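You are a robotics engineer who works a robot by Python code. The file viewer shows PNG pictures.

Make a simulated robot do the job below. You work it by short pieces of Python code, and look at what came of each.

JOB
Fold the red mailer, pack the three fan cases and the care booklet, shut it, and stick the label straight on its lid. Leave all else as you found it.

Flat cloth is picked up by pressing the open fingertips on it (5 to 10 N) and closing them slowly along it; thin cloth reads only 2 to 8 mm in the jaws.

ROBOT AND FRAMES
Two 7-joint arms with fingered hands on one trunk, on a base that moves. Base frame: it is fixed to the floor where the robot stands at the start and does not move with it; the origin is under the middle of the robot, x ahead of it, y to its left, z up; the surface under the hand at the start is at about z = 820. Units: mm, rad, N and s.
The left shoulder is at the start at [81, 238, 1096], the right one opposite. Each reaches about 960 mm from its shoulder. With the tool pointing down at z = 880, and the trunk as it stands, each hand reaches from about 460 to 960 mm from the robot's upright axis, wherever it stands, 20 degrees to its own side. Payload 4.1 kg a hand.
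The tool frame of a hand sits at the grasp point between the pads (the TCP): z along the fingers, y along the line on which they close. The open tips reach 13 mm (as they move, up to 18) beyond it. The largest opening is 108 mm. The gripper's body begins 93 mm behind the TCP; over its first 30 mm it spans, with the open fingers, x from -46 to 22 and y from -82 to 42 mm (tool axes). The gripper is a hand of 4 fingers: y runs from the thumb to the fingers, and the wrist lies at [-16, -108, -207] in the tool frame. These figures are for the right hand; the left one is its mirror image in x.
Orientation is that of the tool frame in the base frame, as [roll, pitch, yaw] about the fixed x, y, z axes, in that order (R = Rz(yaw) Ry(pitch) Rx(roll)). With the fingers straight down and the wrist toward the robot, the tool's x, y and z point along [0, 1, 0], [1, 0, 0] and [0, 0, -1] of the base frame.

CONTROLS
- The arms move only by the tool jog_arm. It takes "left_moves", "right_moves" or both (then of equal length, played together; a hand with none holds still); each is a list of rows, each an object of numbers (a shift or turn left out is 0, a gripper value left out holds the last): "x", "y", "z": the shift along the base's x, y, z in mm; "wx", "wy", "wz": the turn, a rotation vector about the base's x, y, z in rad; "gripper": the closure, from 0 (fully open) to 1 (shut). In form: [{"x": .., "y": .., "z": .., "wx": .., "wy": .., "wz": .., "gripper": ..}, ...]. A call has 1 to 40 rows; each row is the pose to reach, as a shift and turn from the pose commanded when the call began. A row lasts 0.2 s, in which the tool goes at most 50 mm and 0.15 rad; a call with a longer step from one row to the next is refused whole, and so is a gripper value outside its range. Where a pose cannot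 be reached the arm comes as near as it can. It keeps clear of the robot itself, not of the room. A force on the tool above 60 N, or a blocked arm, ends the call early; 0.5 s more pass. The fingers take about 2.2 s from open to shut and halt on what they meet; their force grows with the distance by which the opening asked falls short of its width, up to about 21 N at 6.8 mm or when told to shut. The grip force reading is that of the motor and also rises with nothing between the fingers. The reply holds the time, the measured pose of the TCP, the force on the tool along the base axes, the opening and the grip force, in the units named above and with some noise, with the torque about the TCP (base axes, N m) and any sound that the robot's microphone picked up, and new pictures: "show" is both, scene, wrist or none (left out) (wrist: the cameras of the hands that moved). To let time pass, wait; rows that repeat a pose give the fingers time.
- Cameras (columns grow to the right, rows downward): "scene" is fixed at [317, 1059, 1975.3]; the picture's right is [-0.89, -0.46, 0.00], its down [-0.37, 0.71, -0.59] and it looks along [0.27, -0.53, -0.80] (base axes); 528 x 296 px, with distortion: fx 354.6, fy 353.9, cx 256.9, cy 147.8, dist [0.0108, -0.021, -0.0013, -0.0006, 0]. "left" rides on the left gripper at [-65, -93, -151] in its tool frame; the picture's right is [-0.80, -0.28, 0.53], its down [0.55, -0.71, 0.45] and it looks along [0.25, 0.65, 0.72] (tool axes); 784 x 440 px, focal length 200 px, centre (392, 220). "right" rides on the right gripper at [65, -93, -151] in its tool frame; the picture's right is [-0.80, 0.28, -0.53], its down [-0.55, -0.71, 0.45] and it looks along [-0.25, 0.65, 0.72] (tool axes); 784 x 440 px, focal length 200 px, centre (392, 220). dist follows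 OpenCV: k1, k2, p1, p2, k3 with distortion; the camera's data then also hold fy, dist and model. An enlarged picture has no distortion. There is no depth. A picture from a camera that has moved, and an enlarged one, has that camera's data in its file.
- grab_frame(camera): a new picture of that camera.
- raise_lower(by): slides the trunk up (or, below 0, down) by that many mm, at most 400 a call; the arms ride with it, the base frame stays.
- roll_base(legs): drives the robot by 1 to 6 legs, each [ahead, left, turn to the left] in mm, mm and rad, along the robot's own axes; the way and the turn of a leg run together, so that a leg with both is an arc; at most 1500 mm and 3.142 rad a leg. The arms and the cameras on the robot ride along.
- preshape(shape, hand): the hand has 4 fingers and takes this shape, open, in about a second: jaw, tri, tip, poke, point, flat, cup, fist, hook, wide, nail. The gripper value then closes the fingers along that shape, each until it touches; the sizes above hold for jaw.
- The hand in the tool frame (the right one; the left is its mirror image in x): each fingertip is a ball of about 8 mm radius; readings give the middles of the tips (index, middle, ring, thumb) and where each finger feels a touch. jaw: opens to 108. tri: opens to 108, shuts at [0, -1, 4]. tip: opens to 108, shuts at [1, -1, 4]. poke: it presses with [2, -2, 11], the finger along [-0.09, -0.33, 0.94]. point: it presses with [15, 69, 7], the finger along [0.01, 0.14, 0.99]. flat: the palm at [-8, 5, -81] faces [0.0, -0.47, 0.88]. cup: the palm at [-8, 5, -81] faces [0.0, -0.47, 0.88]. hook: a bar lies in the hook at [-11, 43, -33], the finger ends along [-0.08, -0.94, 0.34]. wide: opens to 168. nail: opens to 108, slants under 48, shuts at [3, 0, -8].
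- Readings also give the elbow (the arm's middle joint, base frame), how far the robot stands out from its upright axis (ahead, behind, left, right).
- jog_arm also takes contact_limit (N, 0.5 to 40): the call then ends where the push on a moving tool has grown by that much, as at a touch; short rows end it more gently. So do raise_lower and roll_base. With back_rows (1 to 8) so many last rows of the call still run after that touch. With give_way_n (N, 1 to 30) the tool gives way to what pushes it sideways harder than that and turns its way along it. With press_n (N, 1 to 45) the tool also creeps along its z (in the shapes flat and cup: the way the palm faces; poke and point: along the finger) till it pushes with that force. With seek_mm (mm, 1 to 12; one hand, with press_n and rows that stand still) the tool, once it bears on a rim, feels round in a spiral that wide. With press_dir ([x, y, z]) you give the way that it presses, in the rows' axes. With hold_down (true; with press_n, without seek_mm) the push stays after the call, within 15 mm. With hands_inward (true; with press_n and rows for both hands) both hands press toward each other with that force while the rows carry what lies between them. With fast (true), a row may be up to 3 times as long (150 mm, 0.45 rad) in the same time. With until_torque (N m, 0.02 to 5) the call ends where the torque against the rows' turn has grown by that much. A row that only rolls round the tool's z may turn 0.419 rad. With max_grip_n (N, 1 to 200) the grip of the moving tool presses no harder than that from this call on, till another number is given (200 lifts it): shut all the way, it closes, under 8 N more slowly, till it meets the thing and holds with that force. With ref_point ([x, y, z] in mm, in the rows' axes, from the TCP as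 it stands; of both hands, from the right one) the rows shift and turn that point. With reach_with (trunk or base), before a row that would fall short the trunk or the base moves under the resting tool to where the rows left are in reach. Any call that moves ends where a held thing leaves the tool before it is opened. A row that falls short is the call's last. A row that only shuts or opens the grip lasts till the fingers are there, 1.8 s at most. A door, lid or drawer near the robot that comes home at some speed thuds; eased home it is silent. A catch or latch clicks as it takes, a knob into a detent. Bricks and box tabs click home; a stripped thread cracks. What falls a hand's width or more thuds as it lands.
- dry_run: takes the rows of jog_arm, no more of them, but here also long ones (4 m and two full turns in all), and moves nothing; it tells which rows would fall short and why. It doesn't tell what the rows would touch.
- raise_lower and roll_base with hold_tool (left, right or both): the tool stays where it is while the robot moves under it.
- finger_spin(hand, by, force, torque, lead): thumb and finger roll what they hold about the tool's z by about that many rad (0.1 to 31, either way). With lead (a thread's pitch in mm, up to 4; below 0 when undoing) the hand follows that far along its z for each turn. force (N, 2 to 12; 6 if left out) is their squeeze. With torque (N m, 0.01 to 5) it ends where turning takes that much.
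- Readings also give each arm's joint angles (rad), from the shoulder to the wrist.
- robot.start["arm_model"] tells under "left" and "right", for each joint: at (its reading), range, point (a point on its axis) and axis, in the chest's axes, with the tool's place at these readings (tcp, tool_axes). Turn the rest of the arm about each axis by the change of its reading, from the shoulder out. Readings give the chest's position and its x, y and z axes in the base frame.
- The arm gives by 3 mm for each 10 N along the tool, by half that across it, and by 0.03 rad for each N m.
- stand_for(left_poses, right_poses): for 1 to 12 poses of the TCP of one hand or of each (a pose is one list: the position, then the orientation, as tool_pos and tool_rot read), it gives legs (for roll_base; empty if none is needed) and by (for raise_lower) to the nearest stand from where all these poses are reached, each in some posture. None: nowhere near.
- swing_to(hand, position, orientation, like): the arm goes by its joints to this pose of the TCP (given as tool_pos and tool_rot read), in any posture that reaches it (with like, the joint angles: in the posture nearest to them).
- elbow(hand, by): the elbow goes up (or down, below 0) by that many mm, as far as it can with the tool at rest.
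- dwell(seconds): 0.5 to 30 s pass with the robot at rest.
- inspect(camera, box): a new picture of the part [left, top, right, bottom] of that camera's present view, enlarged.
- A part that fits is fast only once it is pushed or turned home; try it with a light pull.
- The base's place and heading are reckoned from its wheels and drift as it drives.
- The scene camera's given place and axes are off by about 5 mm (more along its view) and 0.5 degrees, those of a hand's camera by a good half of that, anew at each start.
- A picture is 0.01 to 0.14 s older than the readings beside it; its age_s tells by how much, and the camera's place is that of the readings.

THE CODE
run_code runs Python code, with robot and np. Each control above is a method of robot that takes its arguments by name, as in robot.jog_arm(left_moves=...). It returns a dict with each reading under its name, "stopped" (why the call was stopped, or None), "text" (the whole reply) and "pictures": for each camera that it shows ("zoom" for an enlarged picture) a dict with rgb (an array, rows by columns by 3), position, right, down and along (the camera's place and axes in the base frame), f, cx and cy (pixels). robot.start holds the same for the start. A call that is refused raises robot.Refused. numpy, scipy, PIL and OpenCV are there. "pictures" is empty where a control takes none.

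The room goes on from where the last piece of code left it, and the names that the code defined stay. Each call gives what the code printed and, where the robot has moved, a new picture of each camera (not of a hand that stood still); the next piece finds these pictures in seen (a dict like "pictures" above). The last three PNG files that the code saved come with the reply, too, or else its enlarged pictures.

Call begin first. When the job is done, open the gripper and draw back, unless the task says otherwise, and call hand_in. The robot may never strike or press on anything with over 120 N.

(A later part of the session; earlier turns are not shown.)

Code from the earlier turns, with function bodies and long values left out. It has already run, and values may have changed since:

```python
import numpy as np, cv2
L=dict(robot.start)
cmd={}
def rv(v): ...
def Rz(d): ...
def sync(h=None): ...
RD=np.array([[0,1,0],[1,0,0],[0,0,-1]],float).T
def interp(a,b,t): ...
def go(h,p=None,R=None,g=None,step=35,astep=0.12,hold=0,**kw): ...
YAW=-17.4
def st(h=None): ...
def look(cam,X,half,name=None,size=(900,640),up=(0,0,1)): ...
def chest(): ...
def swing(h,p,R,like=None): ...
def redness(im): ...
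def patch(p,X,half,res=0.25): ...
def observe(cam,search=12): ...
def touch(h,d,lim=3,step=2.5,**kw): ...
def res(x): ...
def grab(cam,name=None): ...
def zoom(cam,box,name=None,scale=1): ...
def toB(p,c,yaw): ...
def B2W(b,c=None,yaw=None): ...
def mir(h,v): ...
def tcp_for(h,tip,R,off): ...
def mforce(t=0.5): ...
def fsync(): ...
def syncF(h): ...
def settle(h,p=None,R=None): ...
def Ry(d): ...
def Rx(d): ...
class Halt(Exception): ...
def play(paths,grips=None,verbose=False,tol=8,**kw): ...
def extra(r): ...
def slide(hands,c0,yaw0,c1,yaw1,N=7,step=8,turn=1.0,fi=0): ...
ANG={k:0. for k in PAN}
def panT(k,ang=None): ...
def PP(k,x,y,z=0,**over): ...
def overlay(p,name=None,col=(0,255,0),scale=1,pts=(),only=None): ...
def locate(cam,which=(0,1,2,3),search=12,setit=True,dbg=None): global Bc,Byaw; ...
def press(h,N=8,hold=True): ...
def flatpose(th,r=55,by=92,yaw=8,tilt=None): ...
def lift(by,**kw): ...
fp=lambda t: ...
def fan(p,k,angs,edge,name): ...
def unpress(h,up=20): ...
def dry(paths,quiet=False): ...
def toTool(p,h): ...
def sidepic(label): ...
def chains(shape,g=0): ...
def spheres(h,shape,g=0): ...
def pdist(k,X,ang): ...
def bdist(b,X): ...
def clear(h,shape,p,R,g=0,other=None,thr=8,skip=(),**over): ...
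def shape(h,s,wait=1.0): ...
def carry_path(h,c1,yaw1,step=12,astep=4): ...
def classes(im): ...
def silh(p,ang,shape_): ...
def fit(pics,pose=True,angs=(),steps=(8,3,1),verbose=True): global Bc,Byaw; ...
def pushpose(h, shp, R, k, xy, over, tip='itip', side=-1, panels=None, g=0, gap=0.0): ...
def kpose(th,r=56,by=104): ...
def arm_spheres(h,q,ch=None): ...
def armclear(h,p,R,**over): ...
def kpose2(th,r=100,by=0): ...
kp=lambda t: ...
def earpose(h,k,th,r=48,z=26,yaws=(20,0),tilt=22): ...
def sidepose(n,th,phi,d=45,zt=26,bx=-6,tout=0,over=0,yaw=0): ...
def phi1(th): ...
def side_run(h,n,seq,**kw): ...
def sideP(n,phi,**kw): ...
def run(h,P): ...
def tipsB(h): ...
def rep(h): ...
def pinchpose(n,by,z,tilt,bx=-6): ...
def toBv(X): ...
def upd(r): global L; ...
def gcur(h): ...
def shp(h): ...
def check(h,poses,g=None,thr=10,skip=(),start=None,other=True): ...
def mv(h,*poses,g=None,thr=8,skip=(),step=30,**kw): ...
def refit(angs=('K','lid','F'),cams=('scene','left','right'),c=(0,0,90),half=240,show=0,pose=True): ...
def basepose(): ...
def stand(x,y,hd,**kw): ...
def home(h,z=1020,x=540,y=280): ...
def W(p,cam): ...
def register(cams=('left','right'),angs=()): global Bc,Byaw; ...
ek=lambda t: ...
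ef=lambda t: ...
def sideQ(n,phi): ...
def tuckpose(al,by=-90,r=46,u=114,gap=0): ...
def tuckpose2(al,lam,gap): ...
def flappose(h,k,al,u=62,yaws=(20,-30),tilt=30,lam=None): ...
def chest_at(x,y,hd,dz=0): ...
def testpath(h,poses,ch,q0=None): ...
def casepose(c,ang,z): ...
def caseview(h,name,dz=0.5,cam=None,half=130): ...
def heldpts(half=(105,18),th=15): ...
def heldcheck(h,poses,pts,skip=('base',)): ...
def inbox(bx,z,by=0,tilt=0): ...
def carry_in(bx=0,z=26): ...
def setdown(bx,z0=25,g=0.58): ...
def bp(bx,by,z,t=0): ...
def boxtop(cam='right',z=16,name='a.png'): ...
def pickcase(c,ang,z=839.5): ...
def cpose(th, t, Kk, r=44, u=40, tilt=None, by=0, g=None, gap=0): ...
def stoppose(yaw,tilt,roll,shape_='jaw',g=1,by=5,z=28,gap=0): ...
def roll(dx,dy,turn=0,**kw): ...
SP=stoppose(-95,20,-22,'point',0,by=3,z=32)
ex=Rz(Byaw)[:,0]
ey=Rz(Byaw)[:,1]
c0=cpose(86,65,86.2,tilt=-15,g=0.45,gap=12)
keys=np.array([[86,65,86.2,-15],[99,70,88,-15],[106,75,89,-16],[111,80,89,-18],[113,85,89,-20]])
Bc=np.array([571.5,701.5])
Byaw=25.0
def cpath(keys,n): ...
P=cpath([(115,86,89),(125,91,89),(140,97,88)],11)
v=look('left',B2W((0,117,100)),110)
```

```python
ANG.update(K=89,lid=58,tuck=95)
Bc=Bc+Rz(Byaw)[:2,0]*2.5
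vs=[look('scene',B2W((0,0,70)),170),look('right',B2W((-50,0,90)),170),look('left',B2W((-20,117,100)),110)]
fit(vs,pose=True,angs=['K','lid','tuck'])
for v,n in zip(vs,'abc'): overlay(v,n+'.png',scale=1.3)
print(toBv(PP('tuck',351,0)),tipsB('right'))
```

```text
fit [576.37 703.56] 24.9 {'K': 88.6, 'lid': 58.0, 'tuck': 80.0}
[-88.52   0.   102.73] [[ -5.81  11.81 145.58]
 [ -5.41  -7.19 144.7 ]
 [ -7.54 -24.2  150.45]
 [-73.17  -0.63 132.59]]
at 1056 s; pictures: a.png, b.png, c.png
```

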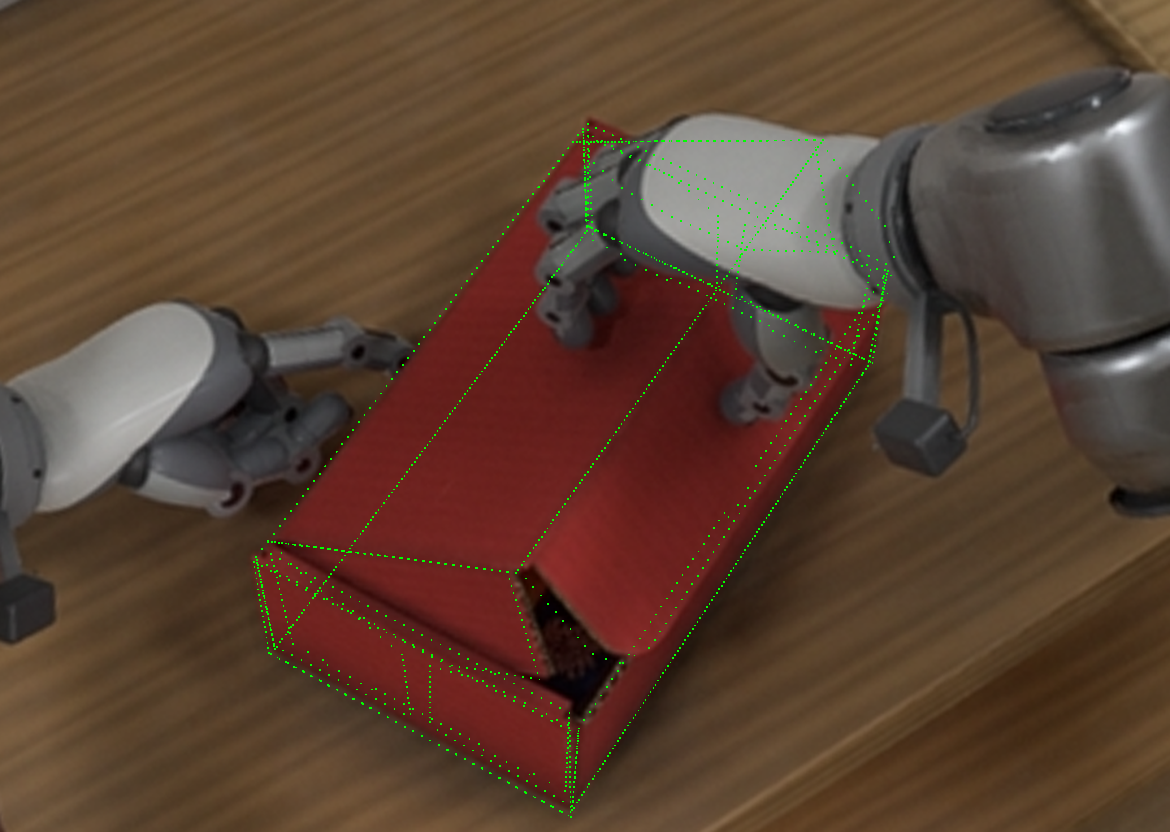

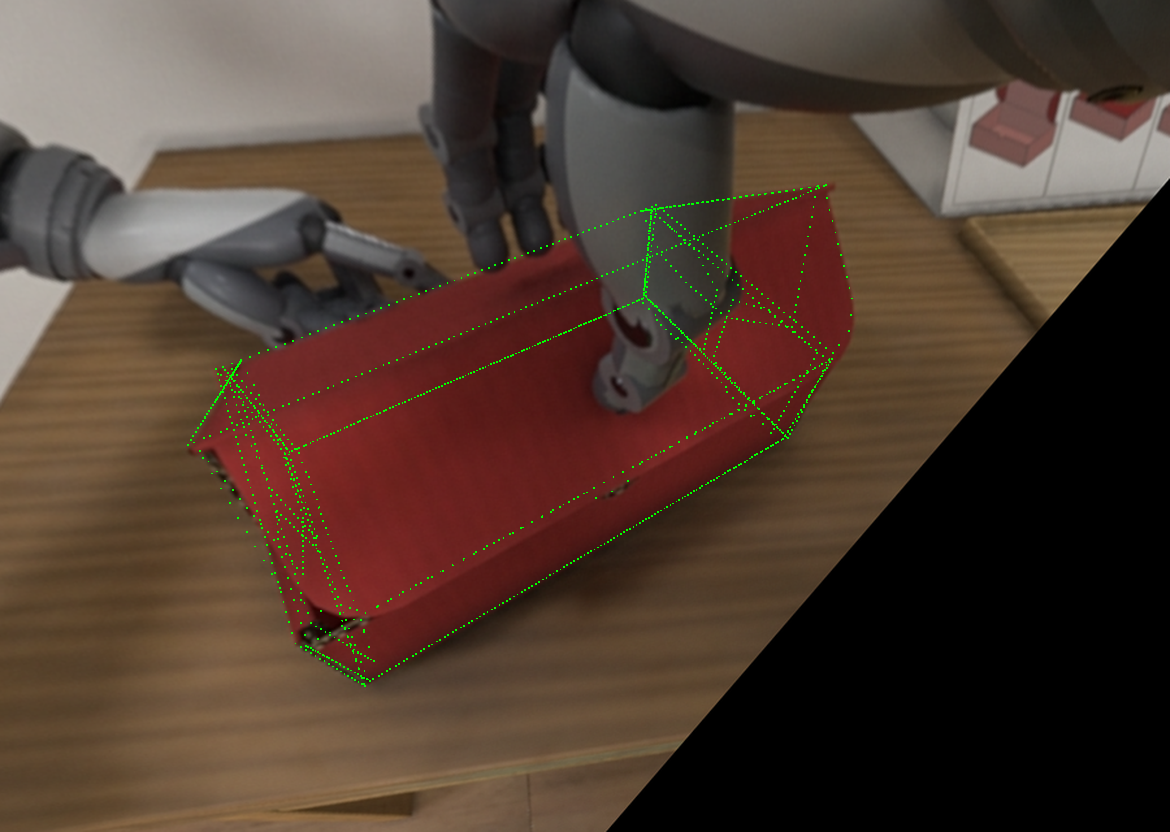

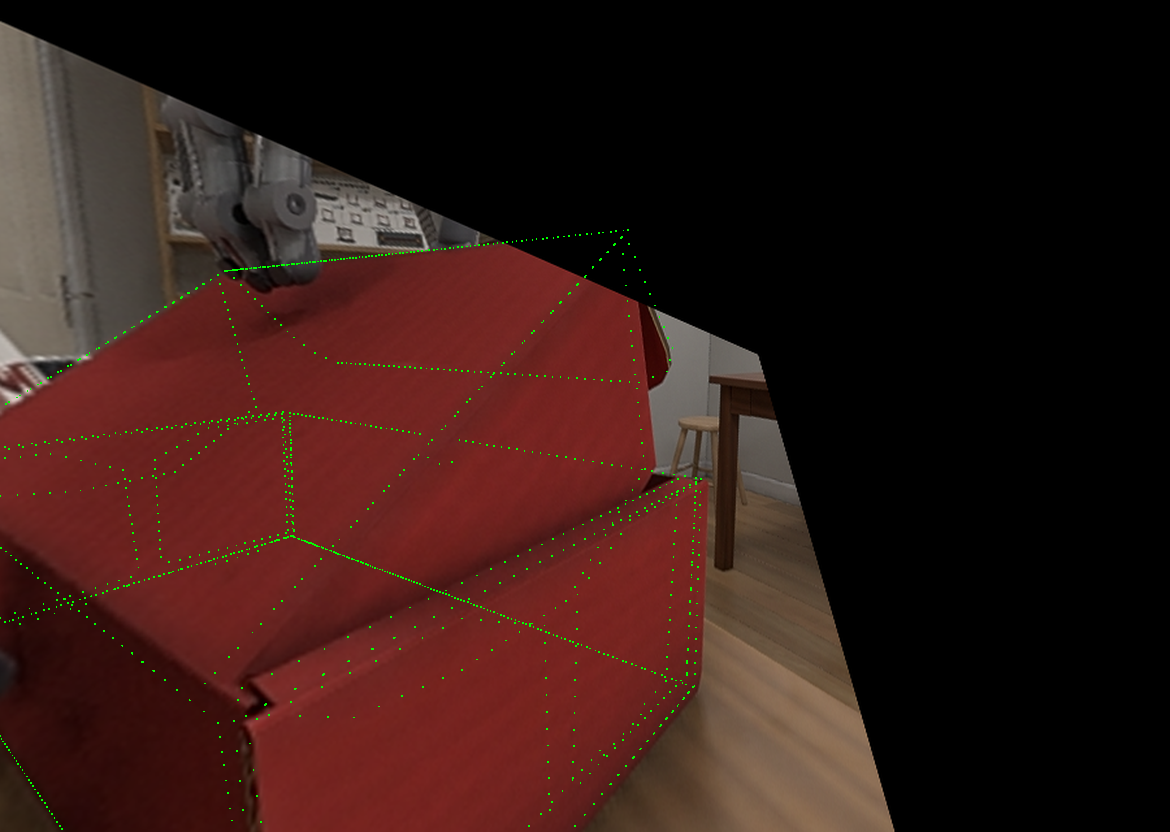

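```python
ANG['tuck']=81
def thumb(): 
    return tipsB('right')[3]
def polar():
    h=toBv(PP('lid',145,0)); d=thumb()-h; return np.hypot(d[0],d[2]),np.degrees(np.arctan2(d[2],d[0]))
def measure(show=True):
    vs=[look('scene',B2W((0,0,70)),170),look('right',B2W((-50,0,90)),170),look('left',B2W((-20,117,100)),110)]
    fit(vs,pose=True,angs=['K','lid','tuck'])
    if show:
        for v,n in zip(vs[:2],'ab'): overlay(v,n+'.png',scale=1.3)
        look('scene',B2W((-65,105,85)),55,'c.png')
    print('tip',toBv(PP('tuck',351,0)).round(1),'thumb',thumb().round(1),'polar',np.round(polar(),1),'F',mforce(0.6))
print(polar())
sync_=cmd['right']; p,R=cmd['right']; ex=Rz(Byaw)[:,0]
a=np.radians(polar()[1]); d=-(ex*np.cos(a)+np.array([0,0,1.])*np.sin(a))
go('right',p+d*9,step=1.5,hold=2); st('right'); st('left'); print(L.get('right_touch'))
ANG['tuck']=93; ANG['lid']=57
measure()
```

```text
(np.float64(158.5848745859451), np.float64(157.92205427888302))
right t 1058.2 pos [547.  692.4 960.8] y [0.89 0.41 0.21] z [ 0.19  0.09 -0.98] F [-4.2 -2.6  2.7] gap 52.1 gf 0.0 stop None
left t 1058.2 pos [638.9 801.  825.8] y [ 0.33 -0.88  0.34] z [-0.24 -0.43 -0.87] F [ 3.4  1.7 -0.7] gap 103.7 gf 0.0 stop None
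[None, None, None, [-2.4, -29.9, 7.4]]
fit [576.97 702.96] 24.6 {'K': 88.6, 'lid': 56.0, 'tuck': 98.4}
tip [-70.5  -0.   96. ] thumb [-64.7  -0.4 130. ] polar [149.7 157.6] F {'left': array([ 3.21,  2.21, -0.28]), 'right': array([-3.96, -2.67,  3.21])}
at 1059 s; pictures: scene, right, left, a.png, b.png, c.png
```

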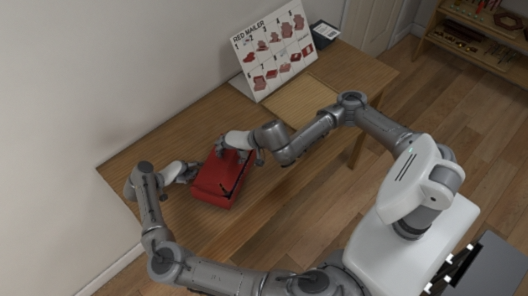

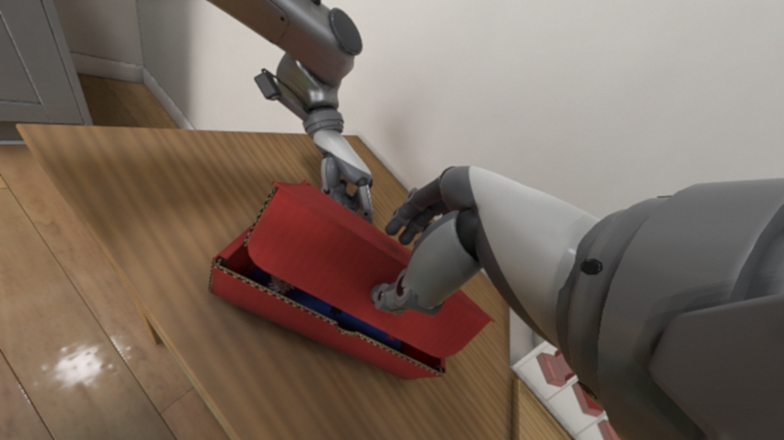

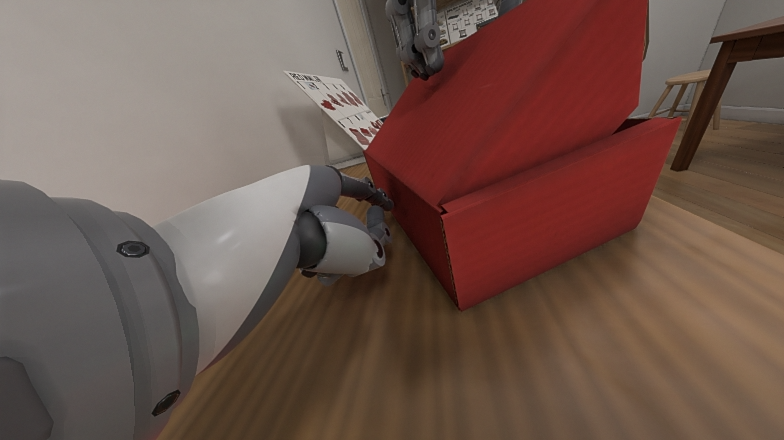

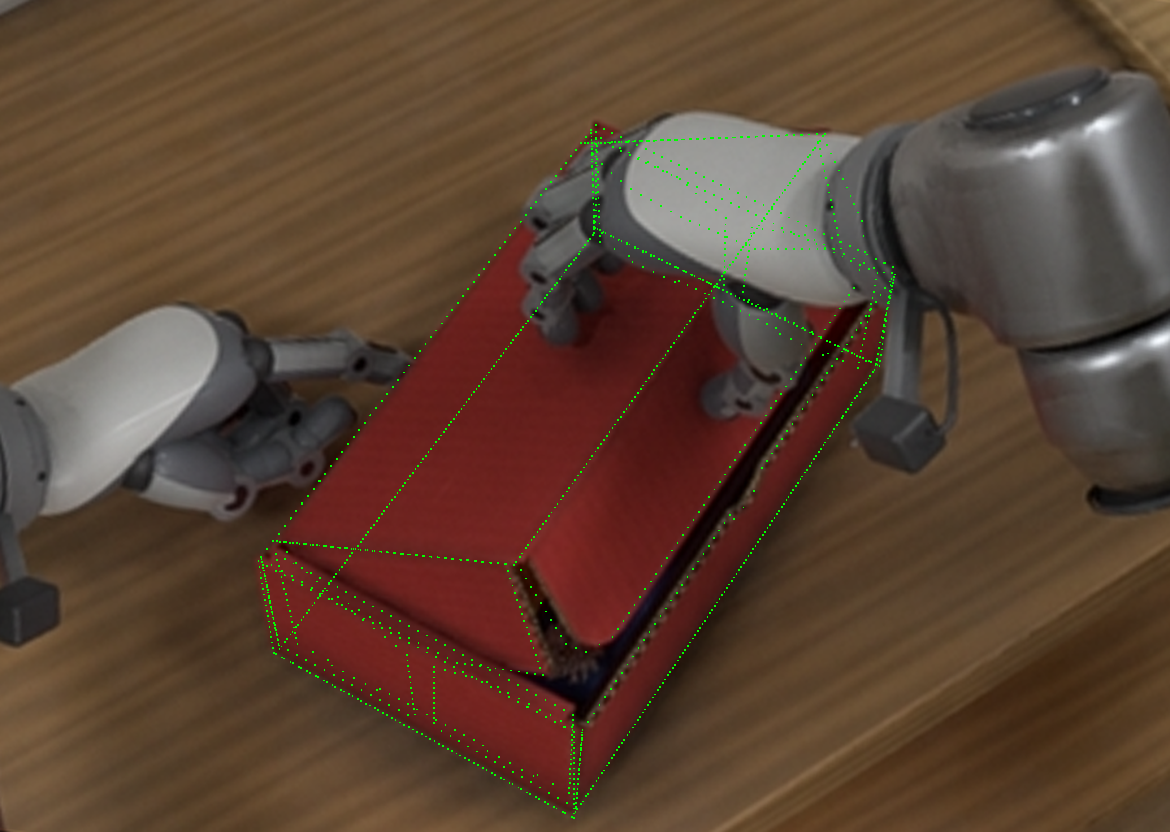

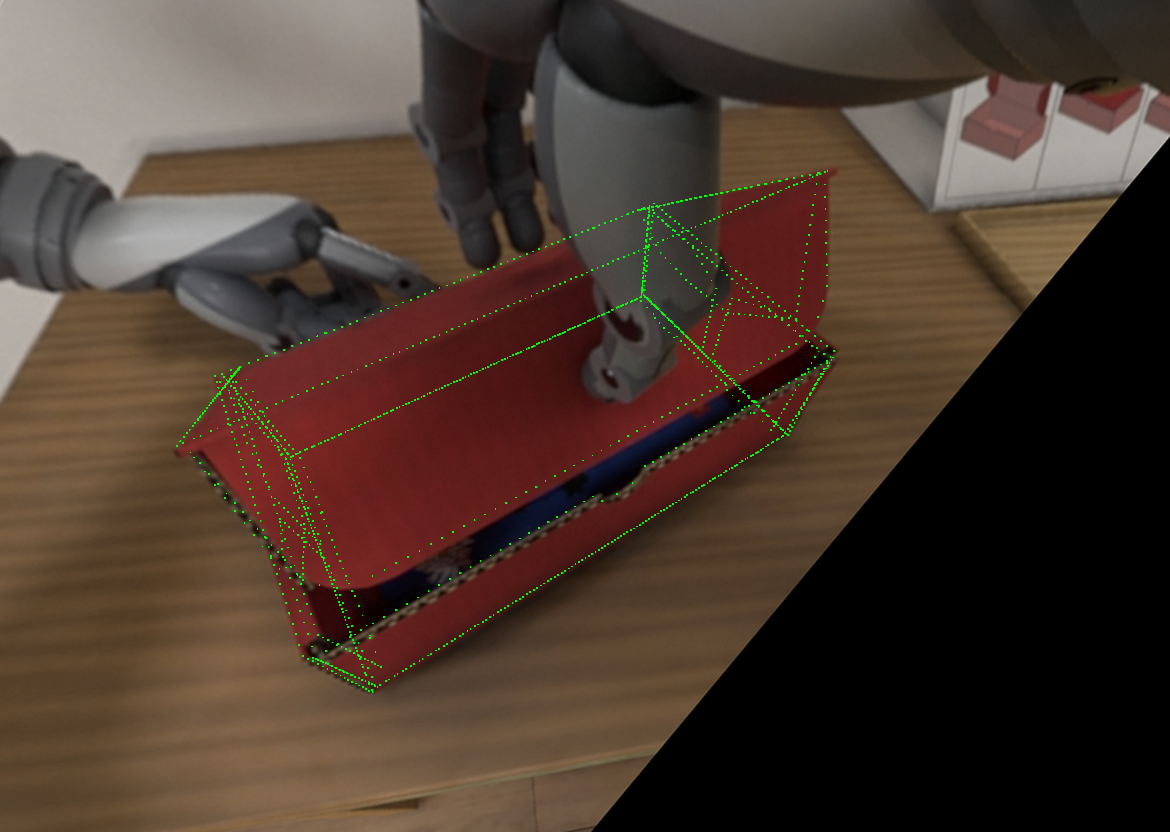

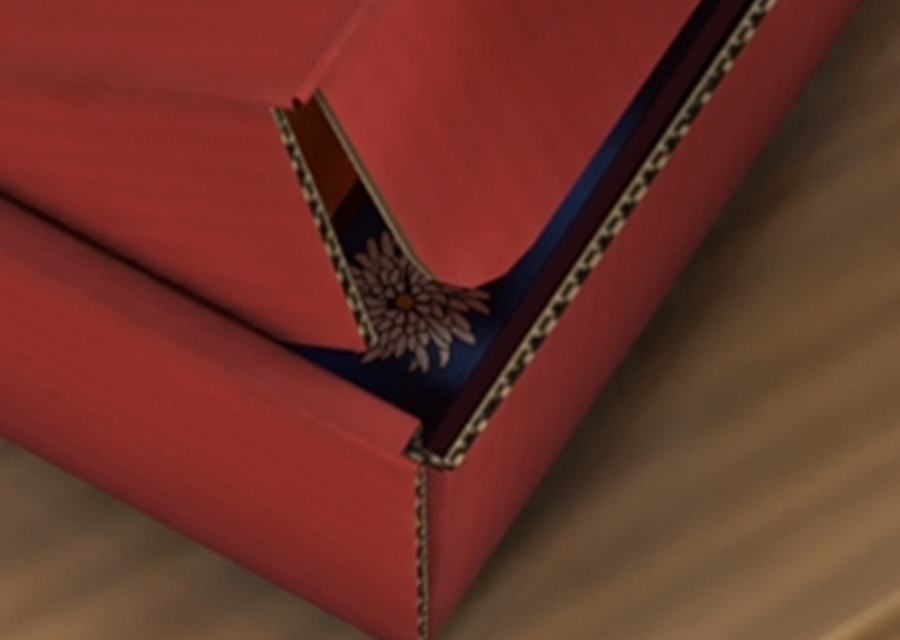

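```python
def arc(dth,drho=0,n=6,rot=1.0):
    p,R=cmd['right']; H=PP('lid',145,0); ey=Rz(Byaw)[:,1]; off=np.array(L['right_fingertips'][3]); T=p+R@off; P=[]
    for s_ in np.linspace(0,1,n+1)[1:]:
        Q=rv(-ey*np.radians(dth*s_)); d=T-H; d_=d-ey*(d@ey); T2=H+Q@(d+d_/np.linalg.norm(d_)*drho*s_); R2=rv(-ey*np.radians(dth*s_*rot))@R
        P.append((T2-R2@off,R2))
    return P
P=arc(6,-1.5,8); print(toBv(P[-1][0]),toBv(cmd['right'][0]),dry({'right':P}))
play({'right':P+[P[-1]]*2}); st('right'); print(L.get('right_touch'))
ANG['lid']+=5.5; ANG['tuck']=100
measure()
```

```text
dry: every row is in reach
[-32.93   3.52 126.55] [-28.14   3.52 137.98] True
right t 1061.1 pos [543.3 690.7 947.9] y [0.86 0.4  0.31] z [ 0.28  0.13 -0.95] F [-4.4 -2.6  2.5] gap 52.6 gf 0.0 stop None
[None, None, None, [-2.7, -29.1, 5.8]]
fit [576.97 703.56] 24.6 {'K': 88.6, 'lid': 61.9, 'tuck': 101.4}
tip [-68.9  -0.   79.9] thumb [-68.3  -1.1 112.6] polar [147.5 164.4] F {'left': array([ 3.28,  2.5 , -0.9 ]), 'right': array([-3.97, -2.07,  2.87])}
at 1062 s; pictures: scene, right, left, a.png, b.png, c.png
```

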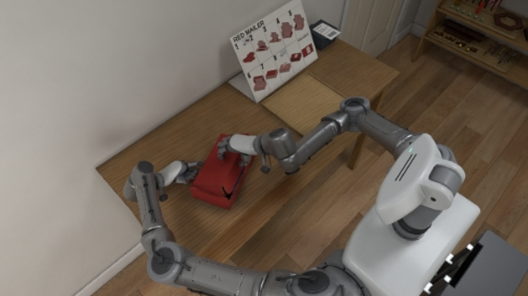

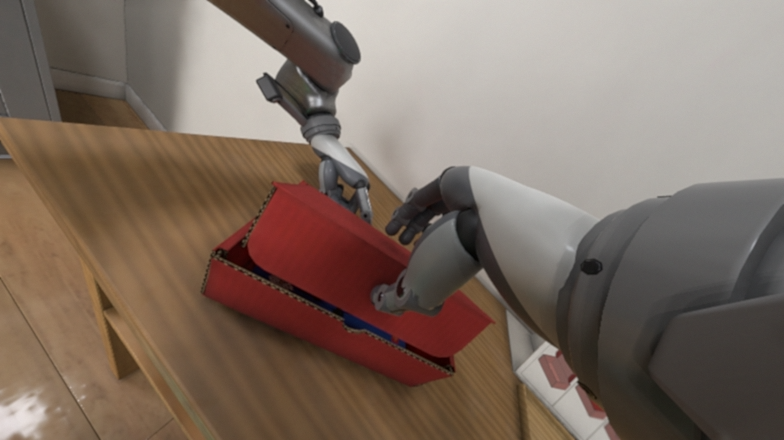

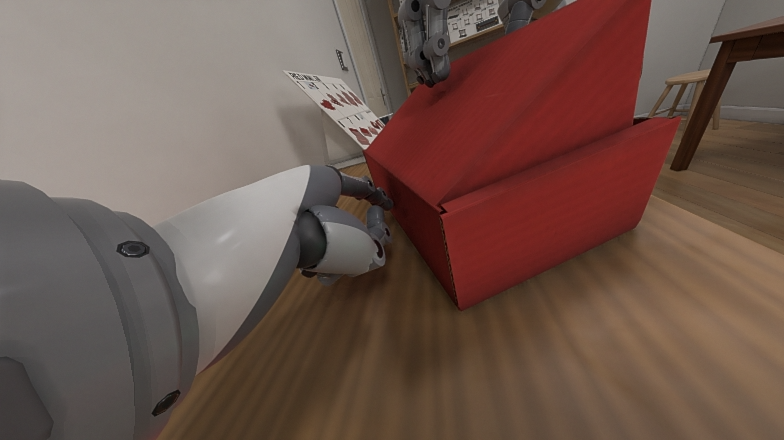

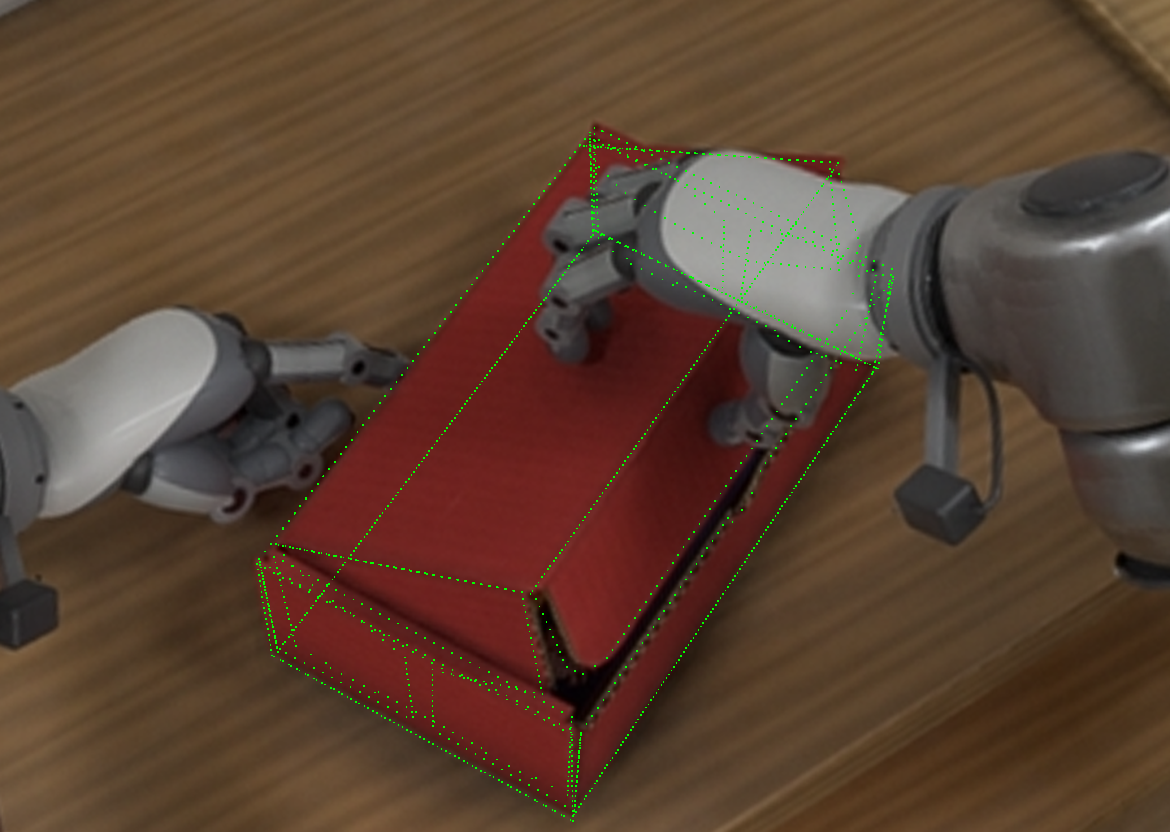

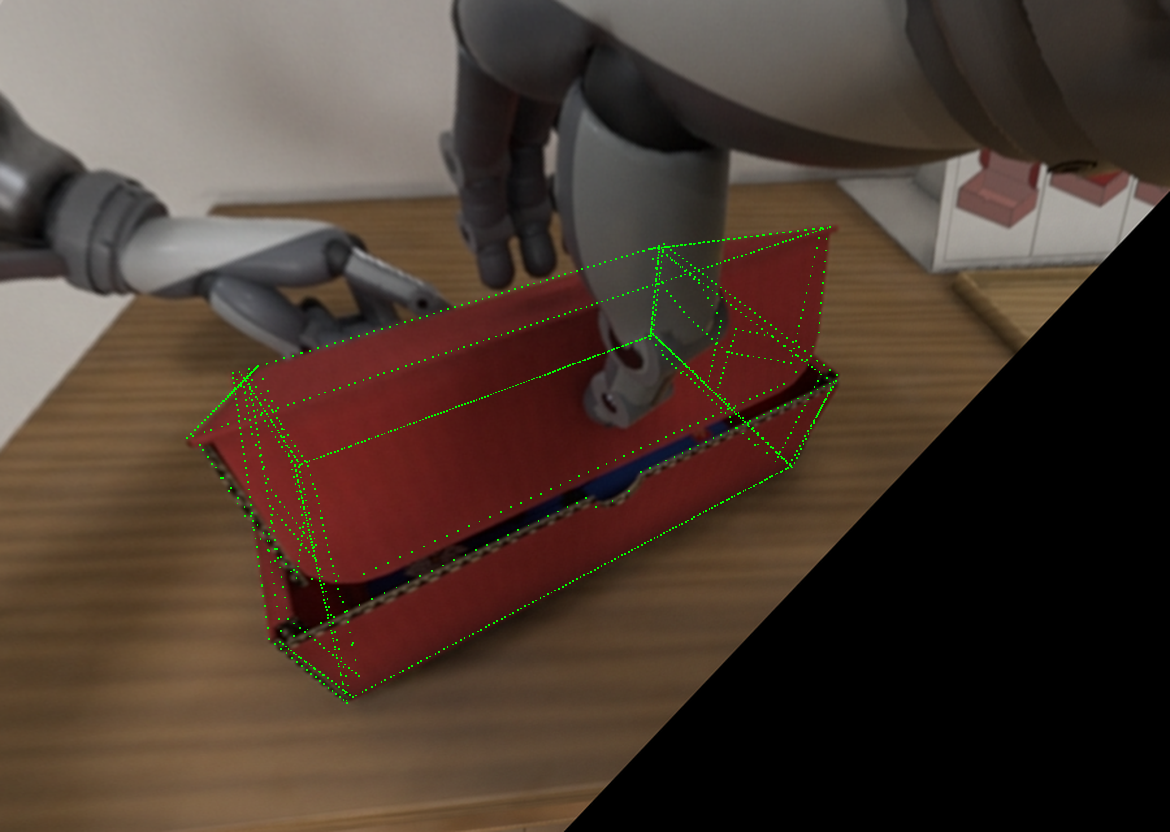

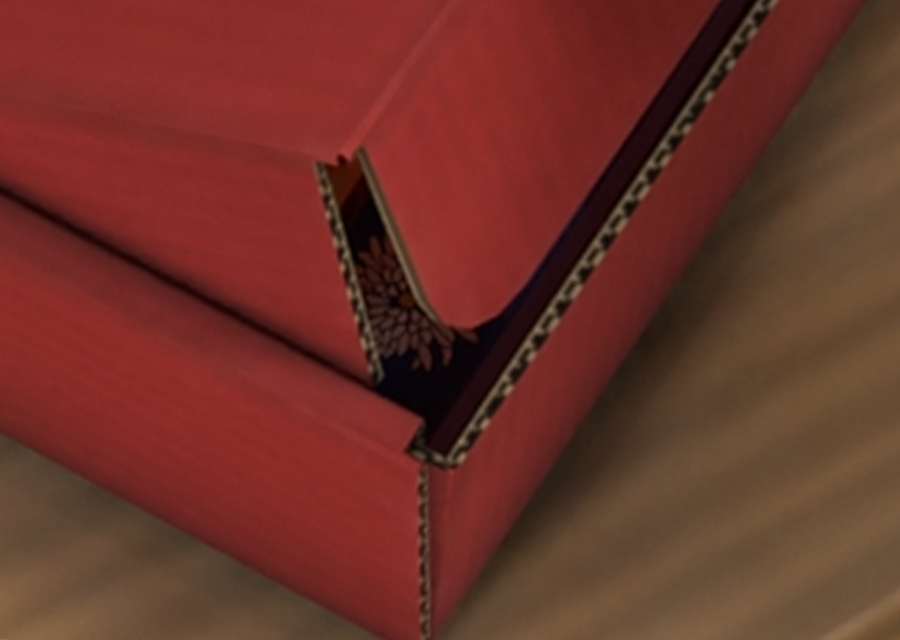

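```python
P=arc(7,0.5,9,rot=0.0)
play({'right':P+[P[-1]]*2}); st('right'); print(L.get('right_touch'),tipsB('right'))
ANG['lid']+=7
measure()
```

```text
right t 1064.4 pos [539.2 689.7 931. ] y [0.86 0.4  0.31] z [ 0.28  0.13 -0.95] F [-3.2 -1.8  1.3] gap 52.6 gf 0.1 stop None
[None, None, None, [-3.5, -28.1, 5.6]] [[ -6.59  12.3  116.07]
 [ -6.11  -6.7  115.35]
 [ -6.28 -23.78 120.83]
 [-72.39  -0.22  95.69]]
fit [577.37 703.16] 24.4 {'K': 88.6, 'lid': 68.9, 'tuck': 94.2}
tip [-76.6   0.   64.6] thumb [-72.6  -0.   95.7] polar [148.1 171.2] F {'left': array([3.75, 1.06, 0.15]), 'right': array([-2.94, -1.71,  1.95])}
at 1065 s; pictures: scene, right, left, a.png, b.png, c.png
```

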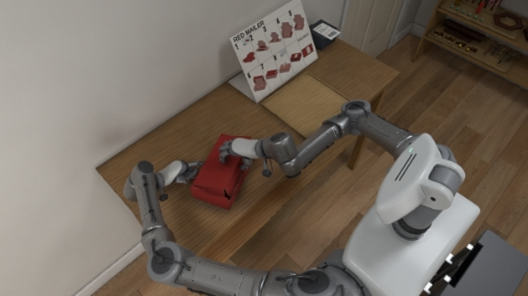

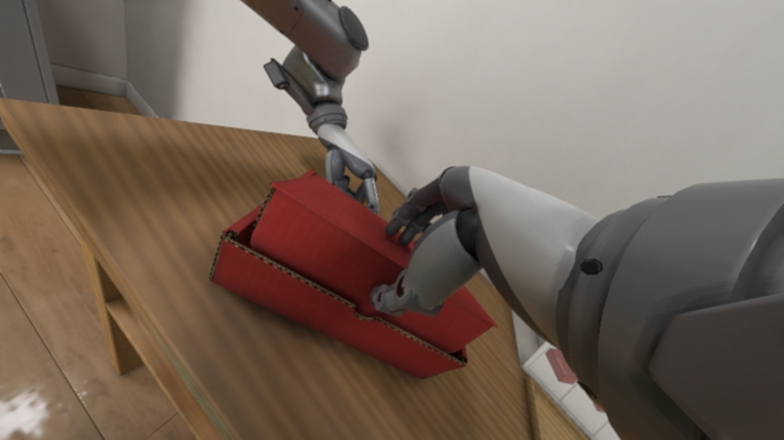

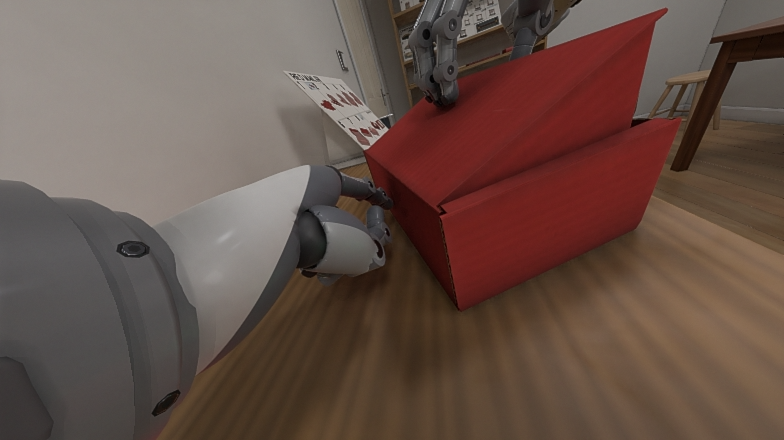

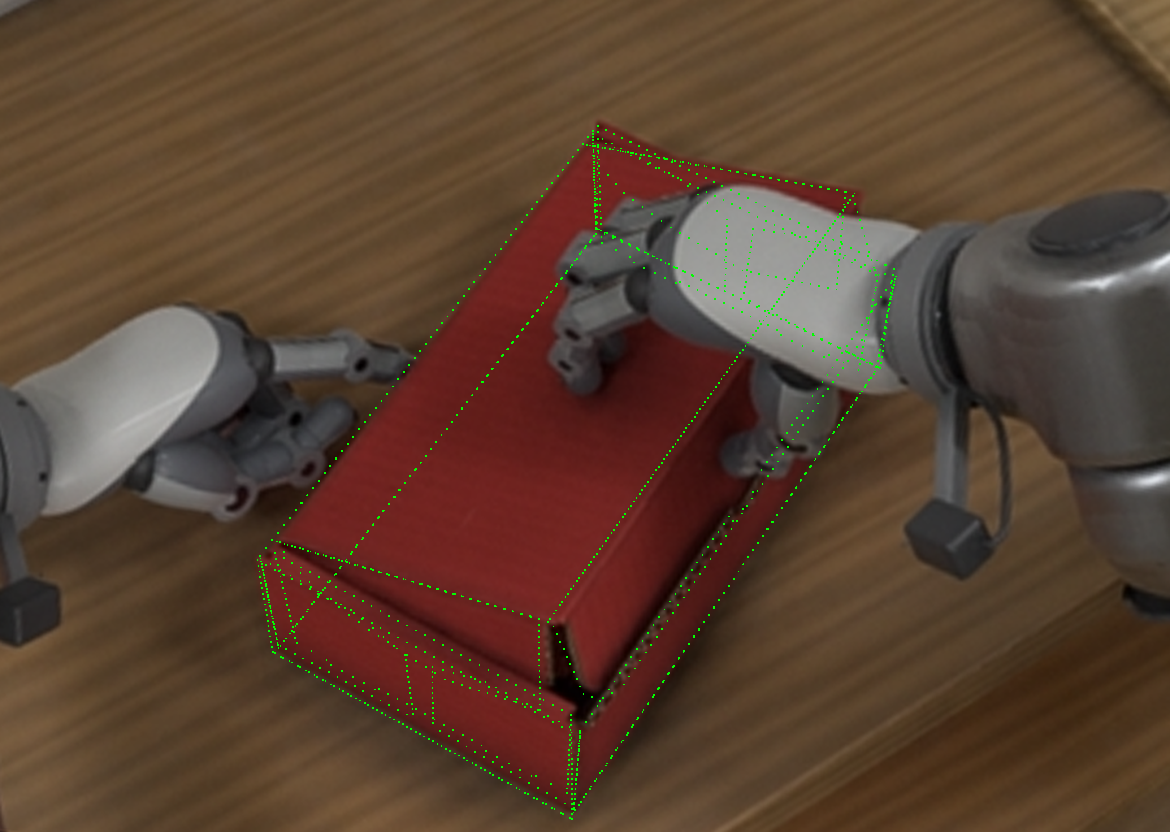

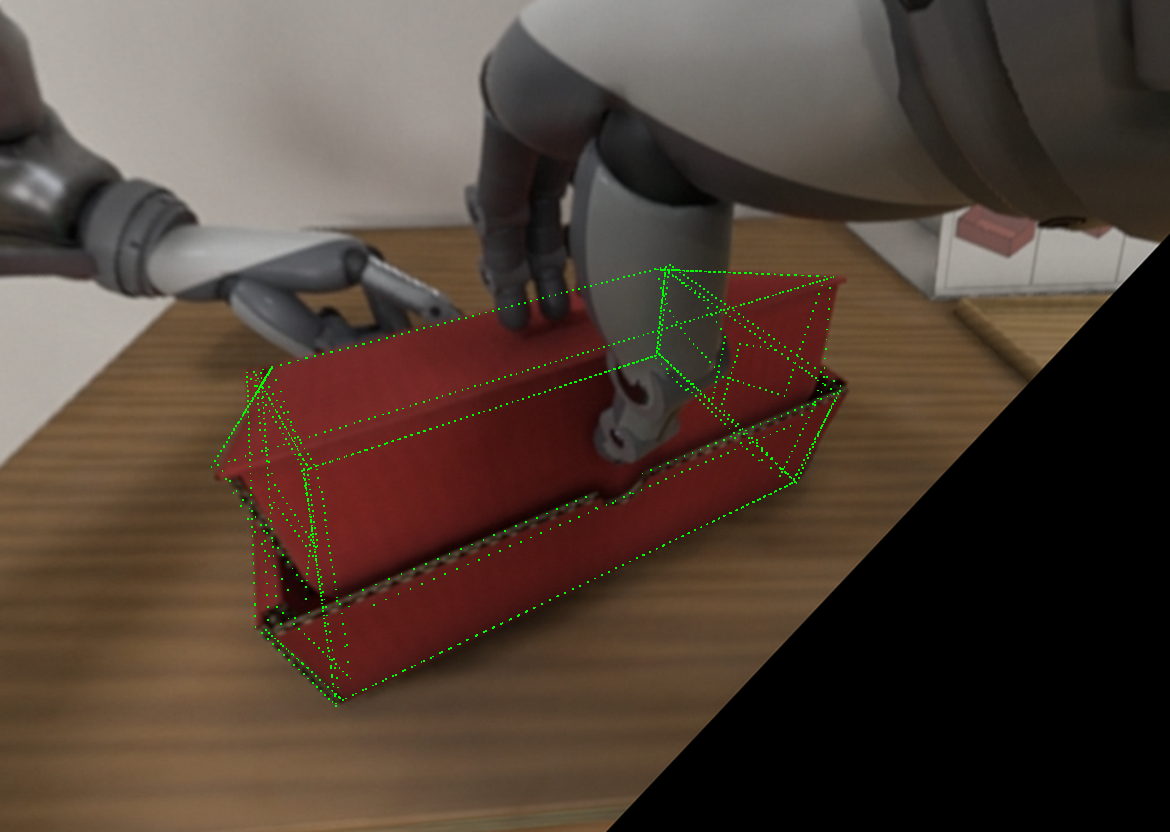

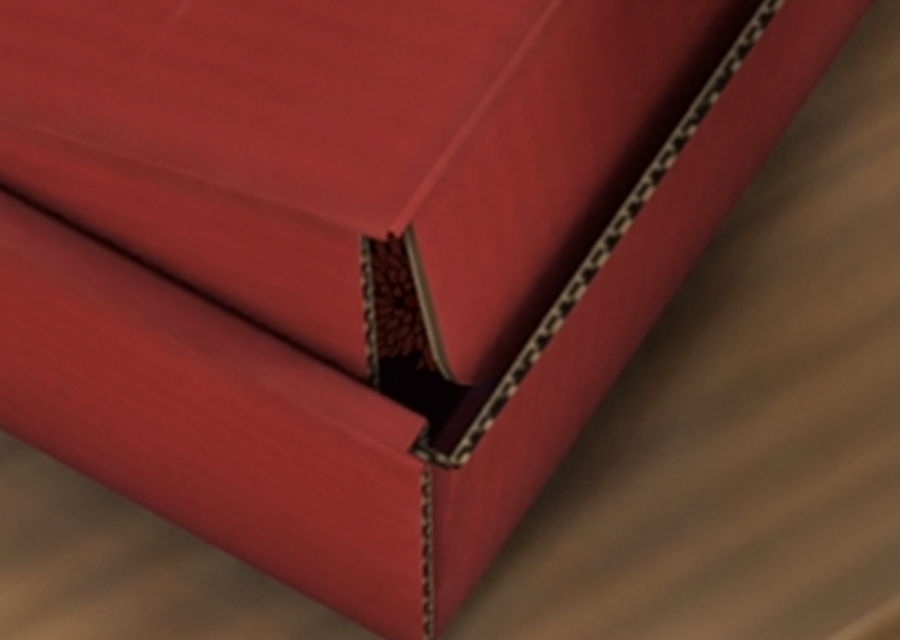

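```python
off=np.array(L['right_fingertips'][1])
def fpose(bx,z,t,by=-6):
    R=Rz(Byaw)@Ry(-t)@RD; return B2W((bx,by,z))-R@off,R
def lidz(bx,th,hx=73.5): a=np.radians(180-th); return 73+(hx-bx)*np.tan(a)+8.9/np.cos(a)
print(lidz(-6,159),tipsB('right')[1])
keys=[(-7,159.5,18),(-10,160,17),(-14,160.5,15),(-19,161,12),(-24,162,9),(-28,164,7),(-31,166,5),(-33,168,4),(-35,170,3),(-36,172,2),(-37,174,2),(-37,176,2)]
P=[fpose(b,lidz(b,th_),t_) for b,th_,t_ in keys]
P=[interp(a,b,s_) for a,b in zip([cmd['right']]+P[:-1],P) for s_ in (0.5,1)]
print(dry({'right':P}))
r=play({'right':P},contact_limit=10); st('right'); st('left'); print(L.get('right_touch'),tipsB('right'))
ANG.update(K=90,lid=86,tuck=89)
measure()
```

```text
113.05038122868511 [ -6.26  -6.1  115.15]
dry: every row is in reach
True
right t 1070.2 pos [509.5 676.4 915.6] y [0.91 0.42 0.04] z [ 0.04  0.02 -1.  ] F [1.2 1.1 2.5] gap 53.2 gf 0.0 stop None
left t 1070.2 pos [637.2 800.8 826.3] y [ 0.32 -0.88  0.34] z [-0.24 -0.42 -0.87] F [-0.2  0.8  0.7] gap 0.2 gf 0.0 stop None
[[12.8, 36.0, 13.5], [-12.3, 32.0, 11.4], None, None] [[ -38.9    12.89   91.43]
 [ -39.11   -6.71   91.44]
 [ -37.22  -23.2    95.84]
 [-106.92    0.18   89.55]]
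fit [570.77 702.16] 24.4 {'K': 88.0, 'lid': 86.0, 'tuck': 85.0}
tip [-77.7  -0.   23.3] thumb [-100.5   -1.6   89.5] polar [175.8 174.6] F {'left': array([0.31, 0.33, 0.  ]), 'right': array([-0.23,  0.62,  2.02])}
at 1071 s; pictures: scene, right, a.png, b.png, c.png
```

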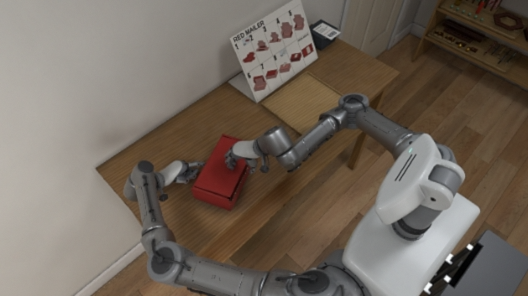

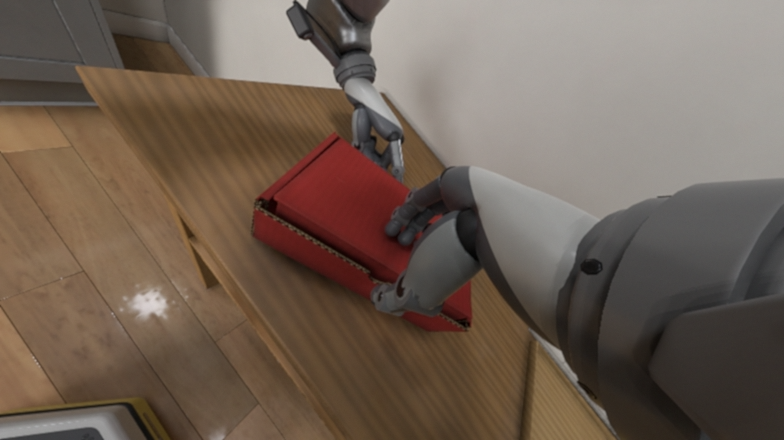

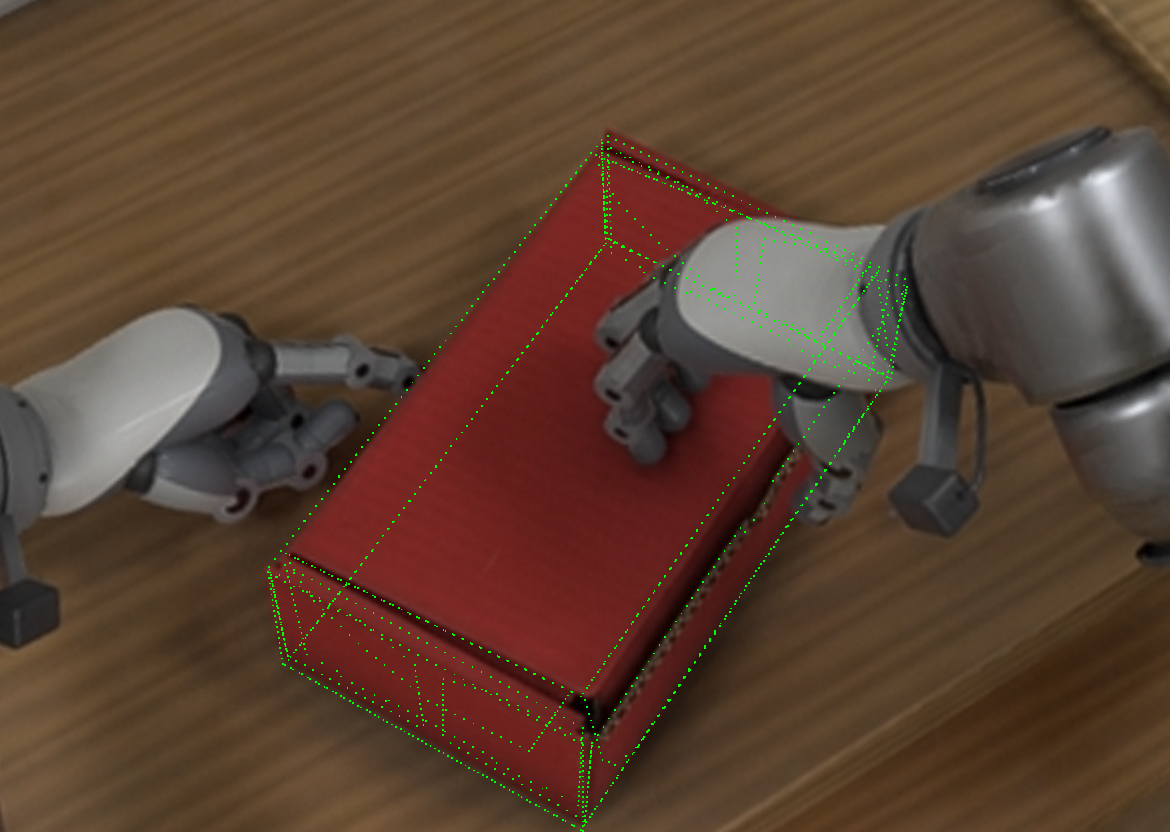

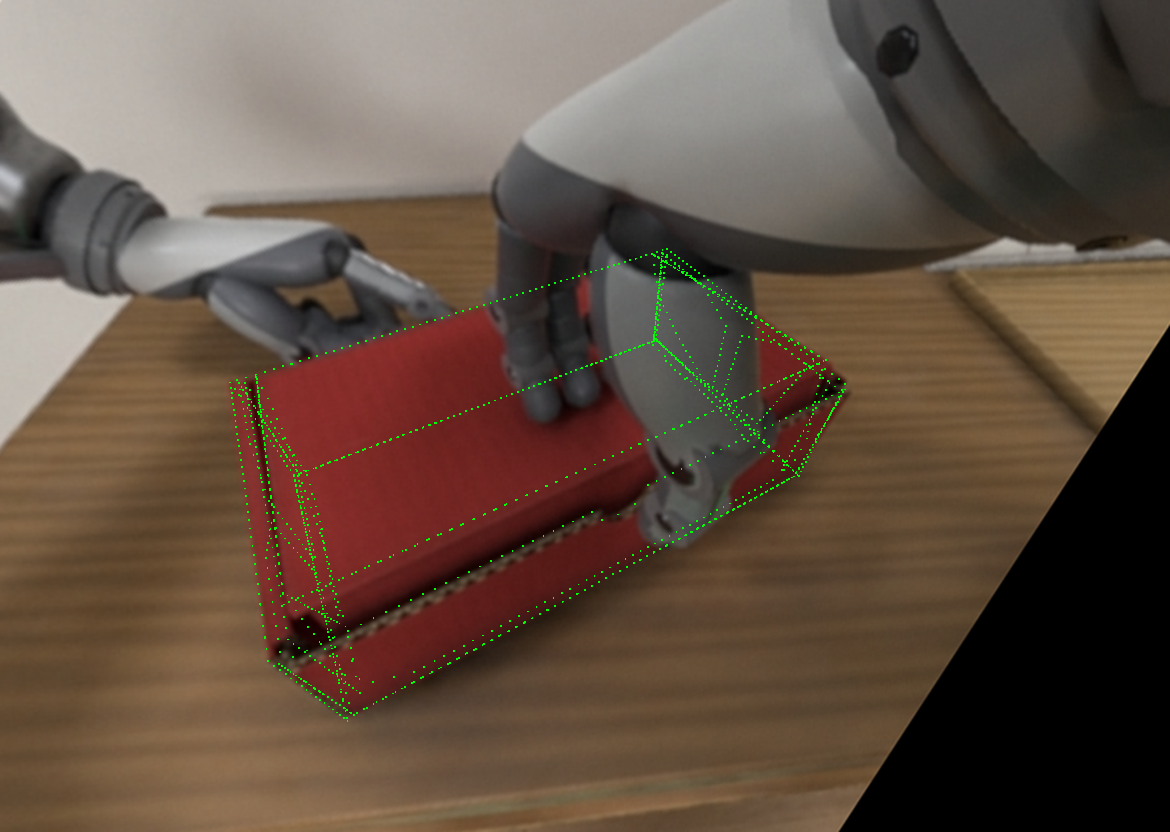

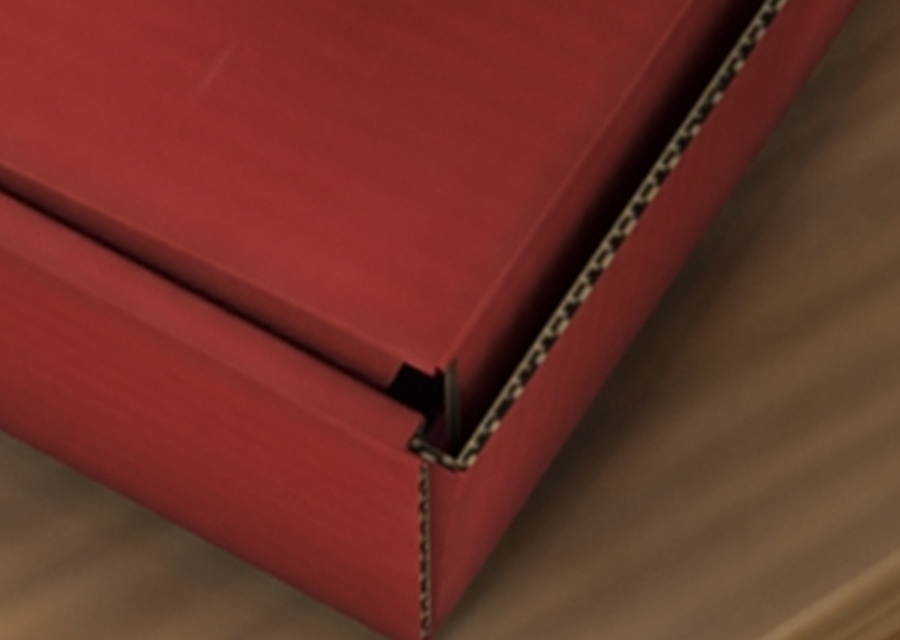

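```python
sync('right'); p,R=cmd['right']
for dz in (3,6,8,10,12,14,16):
    go('right',p-[0,0,dz],R,step=1.5,hold=2); f=mforce(0.5)['right']; print(dz,tipsB('right')[1].round(1),f.round(1))
    if f[2]>6: break
look('scene',B2W((-65,105,75)),55,'a.png'); look('left',B2W((-20,117,75)),110,'b.png'); look('right',B2W((-50,0,70)),170,'c.png')
```

```text
3 [-33.1  -6.6  90.4] [0.4 0.6 2.2]
6 [-28.7  -5.9  86.3] [-0.9  0.4  2. ]
8 [-30.8  -6.3  83.7] [ 0.6 -0.1  1. ]
10 [-31.2  -6.9  81.9] [-0.   0.2  1.9]
12 [-33.1  -6.   80. ] [ 0.8 -0.5  2.3]
14 [-32.2  -6.3  80.8] [-0.9 -0.4  6.4]
at 1081 s; pictures: scene, right, a.png, b.png, c.png
```

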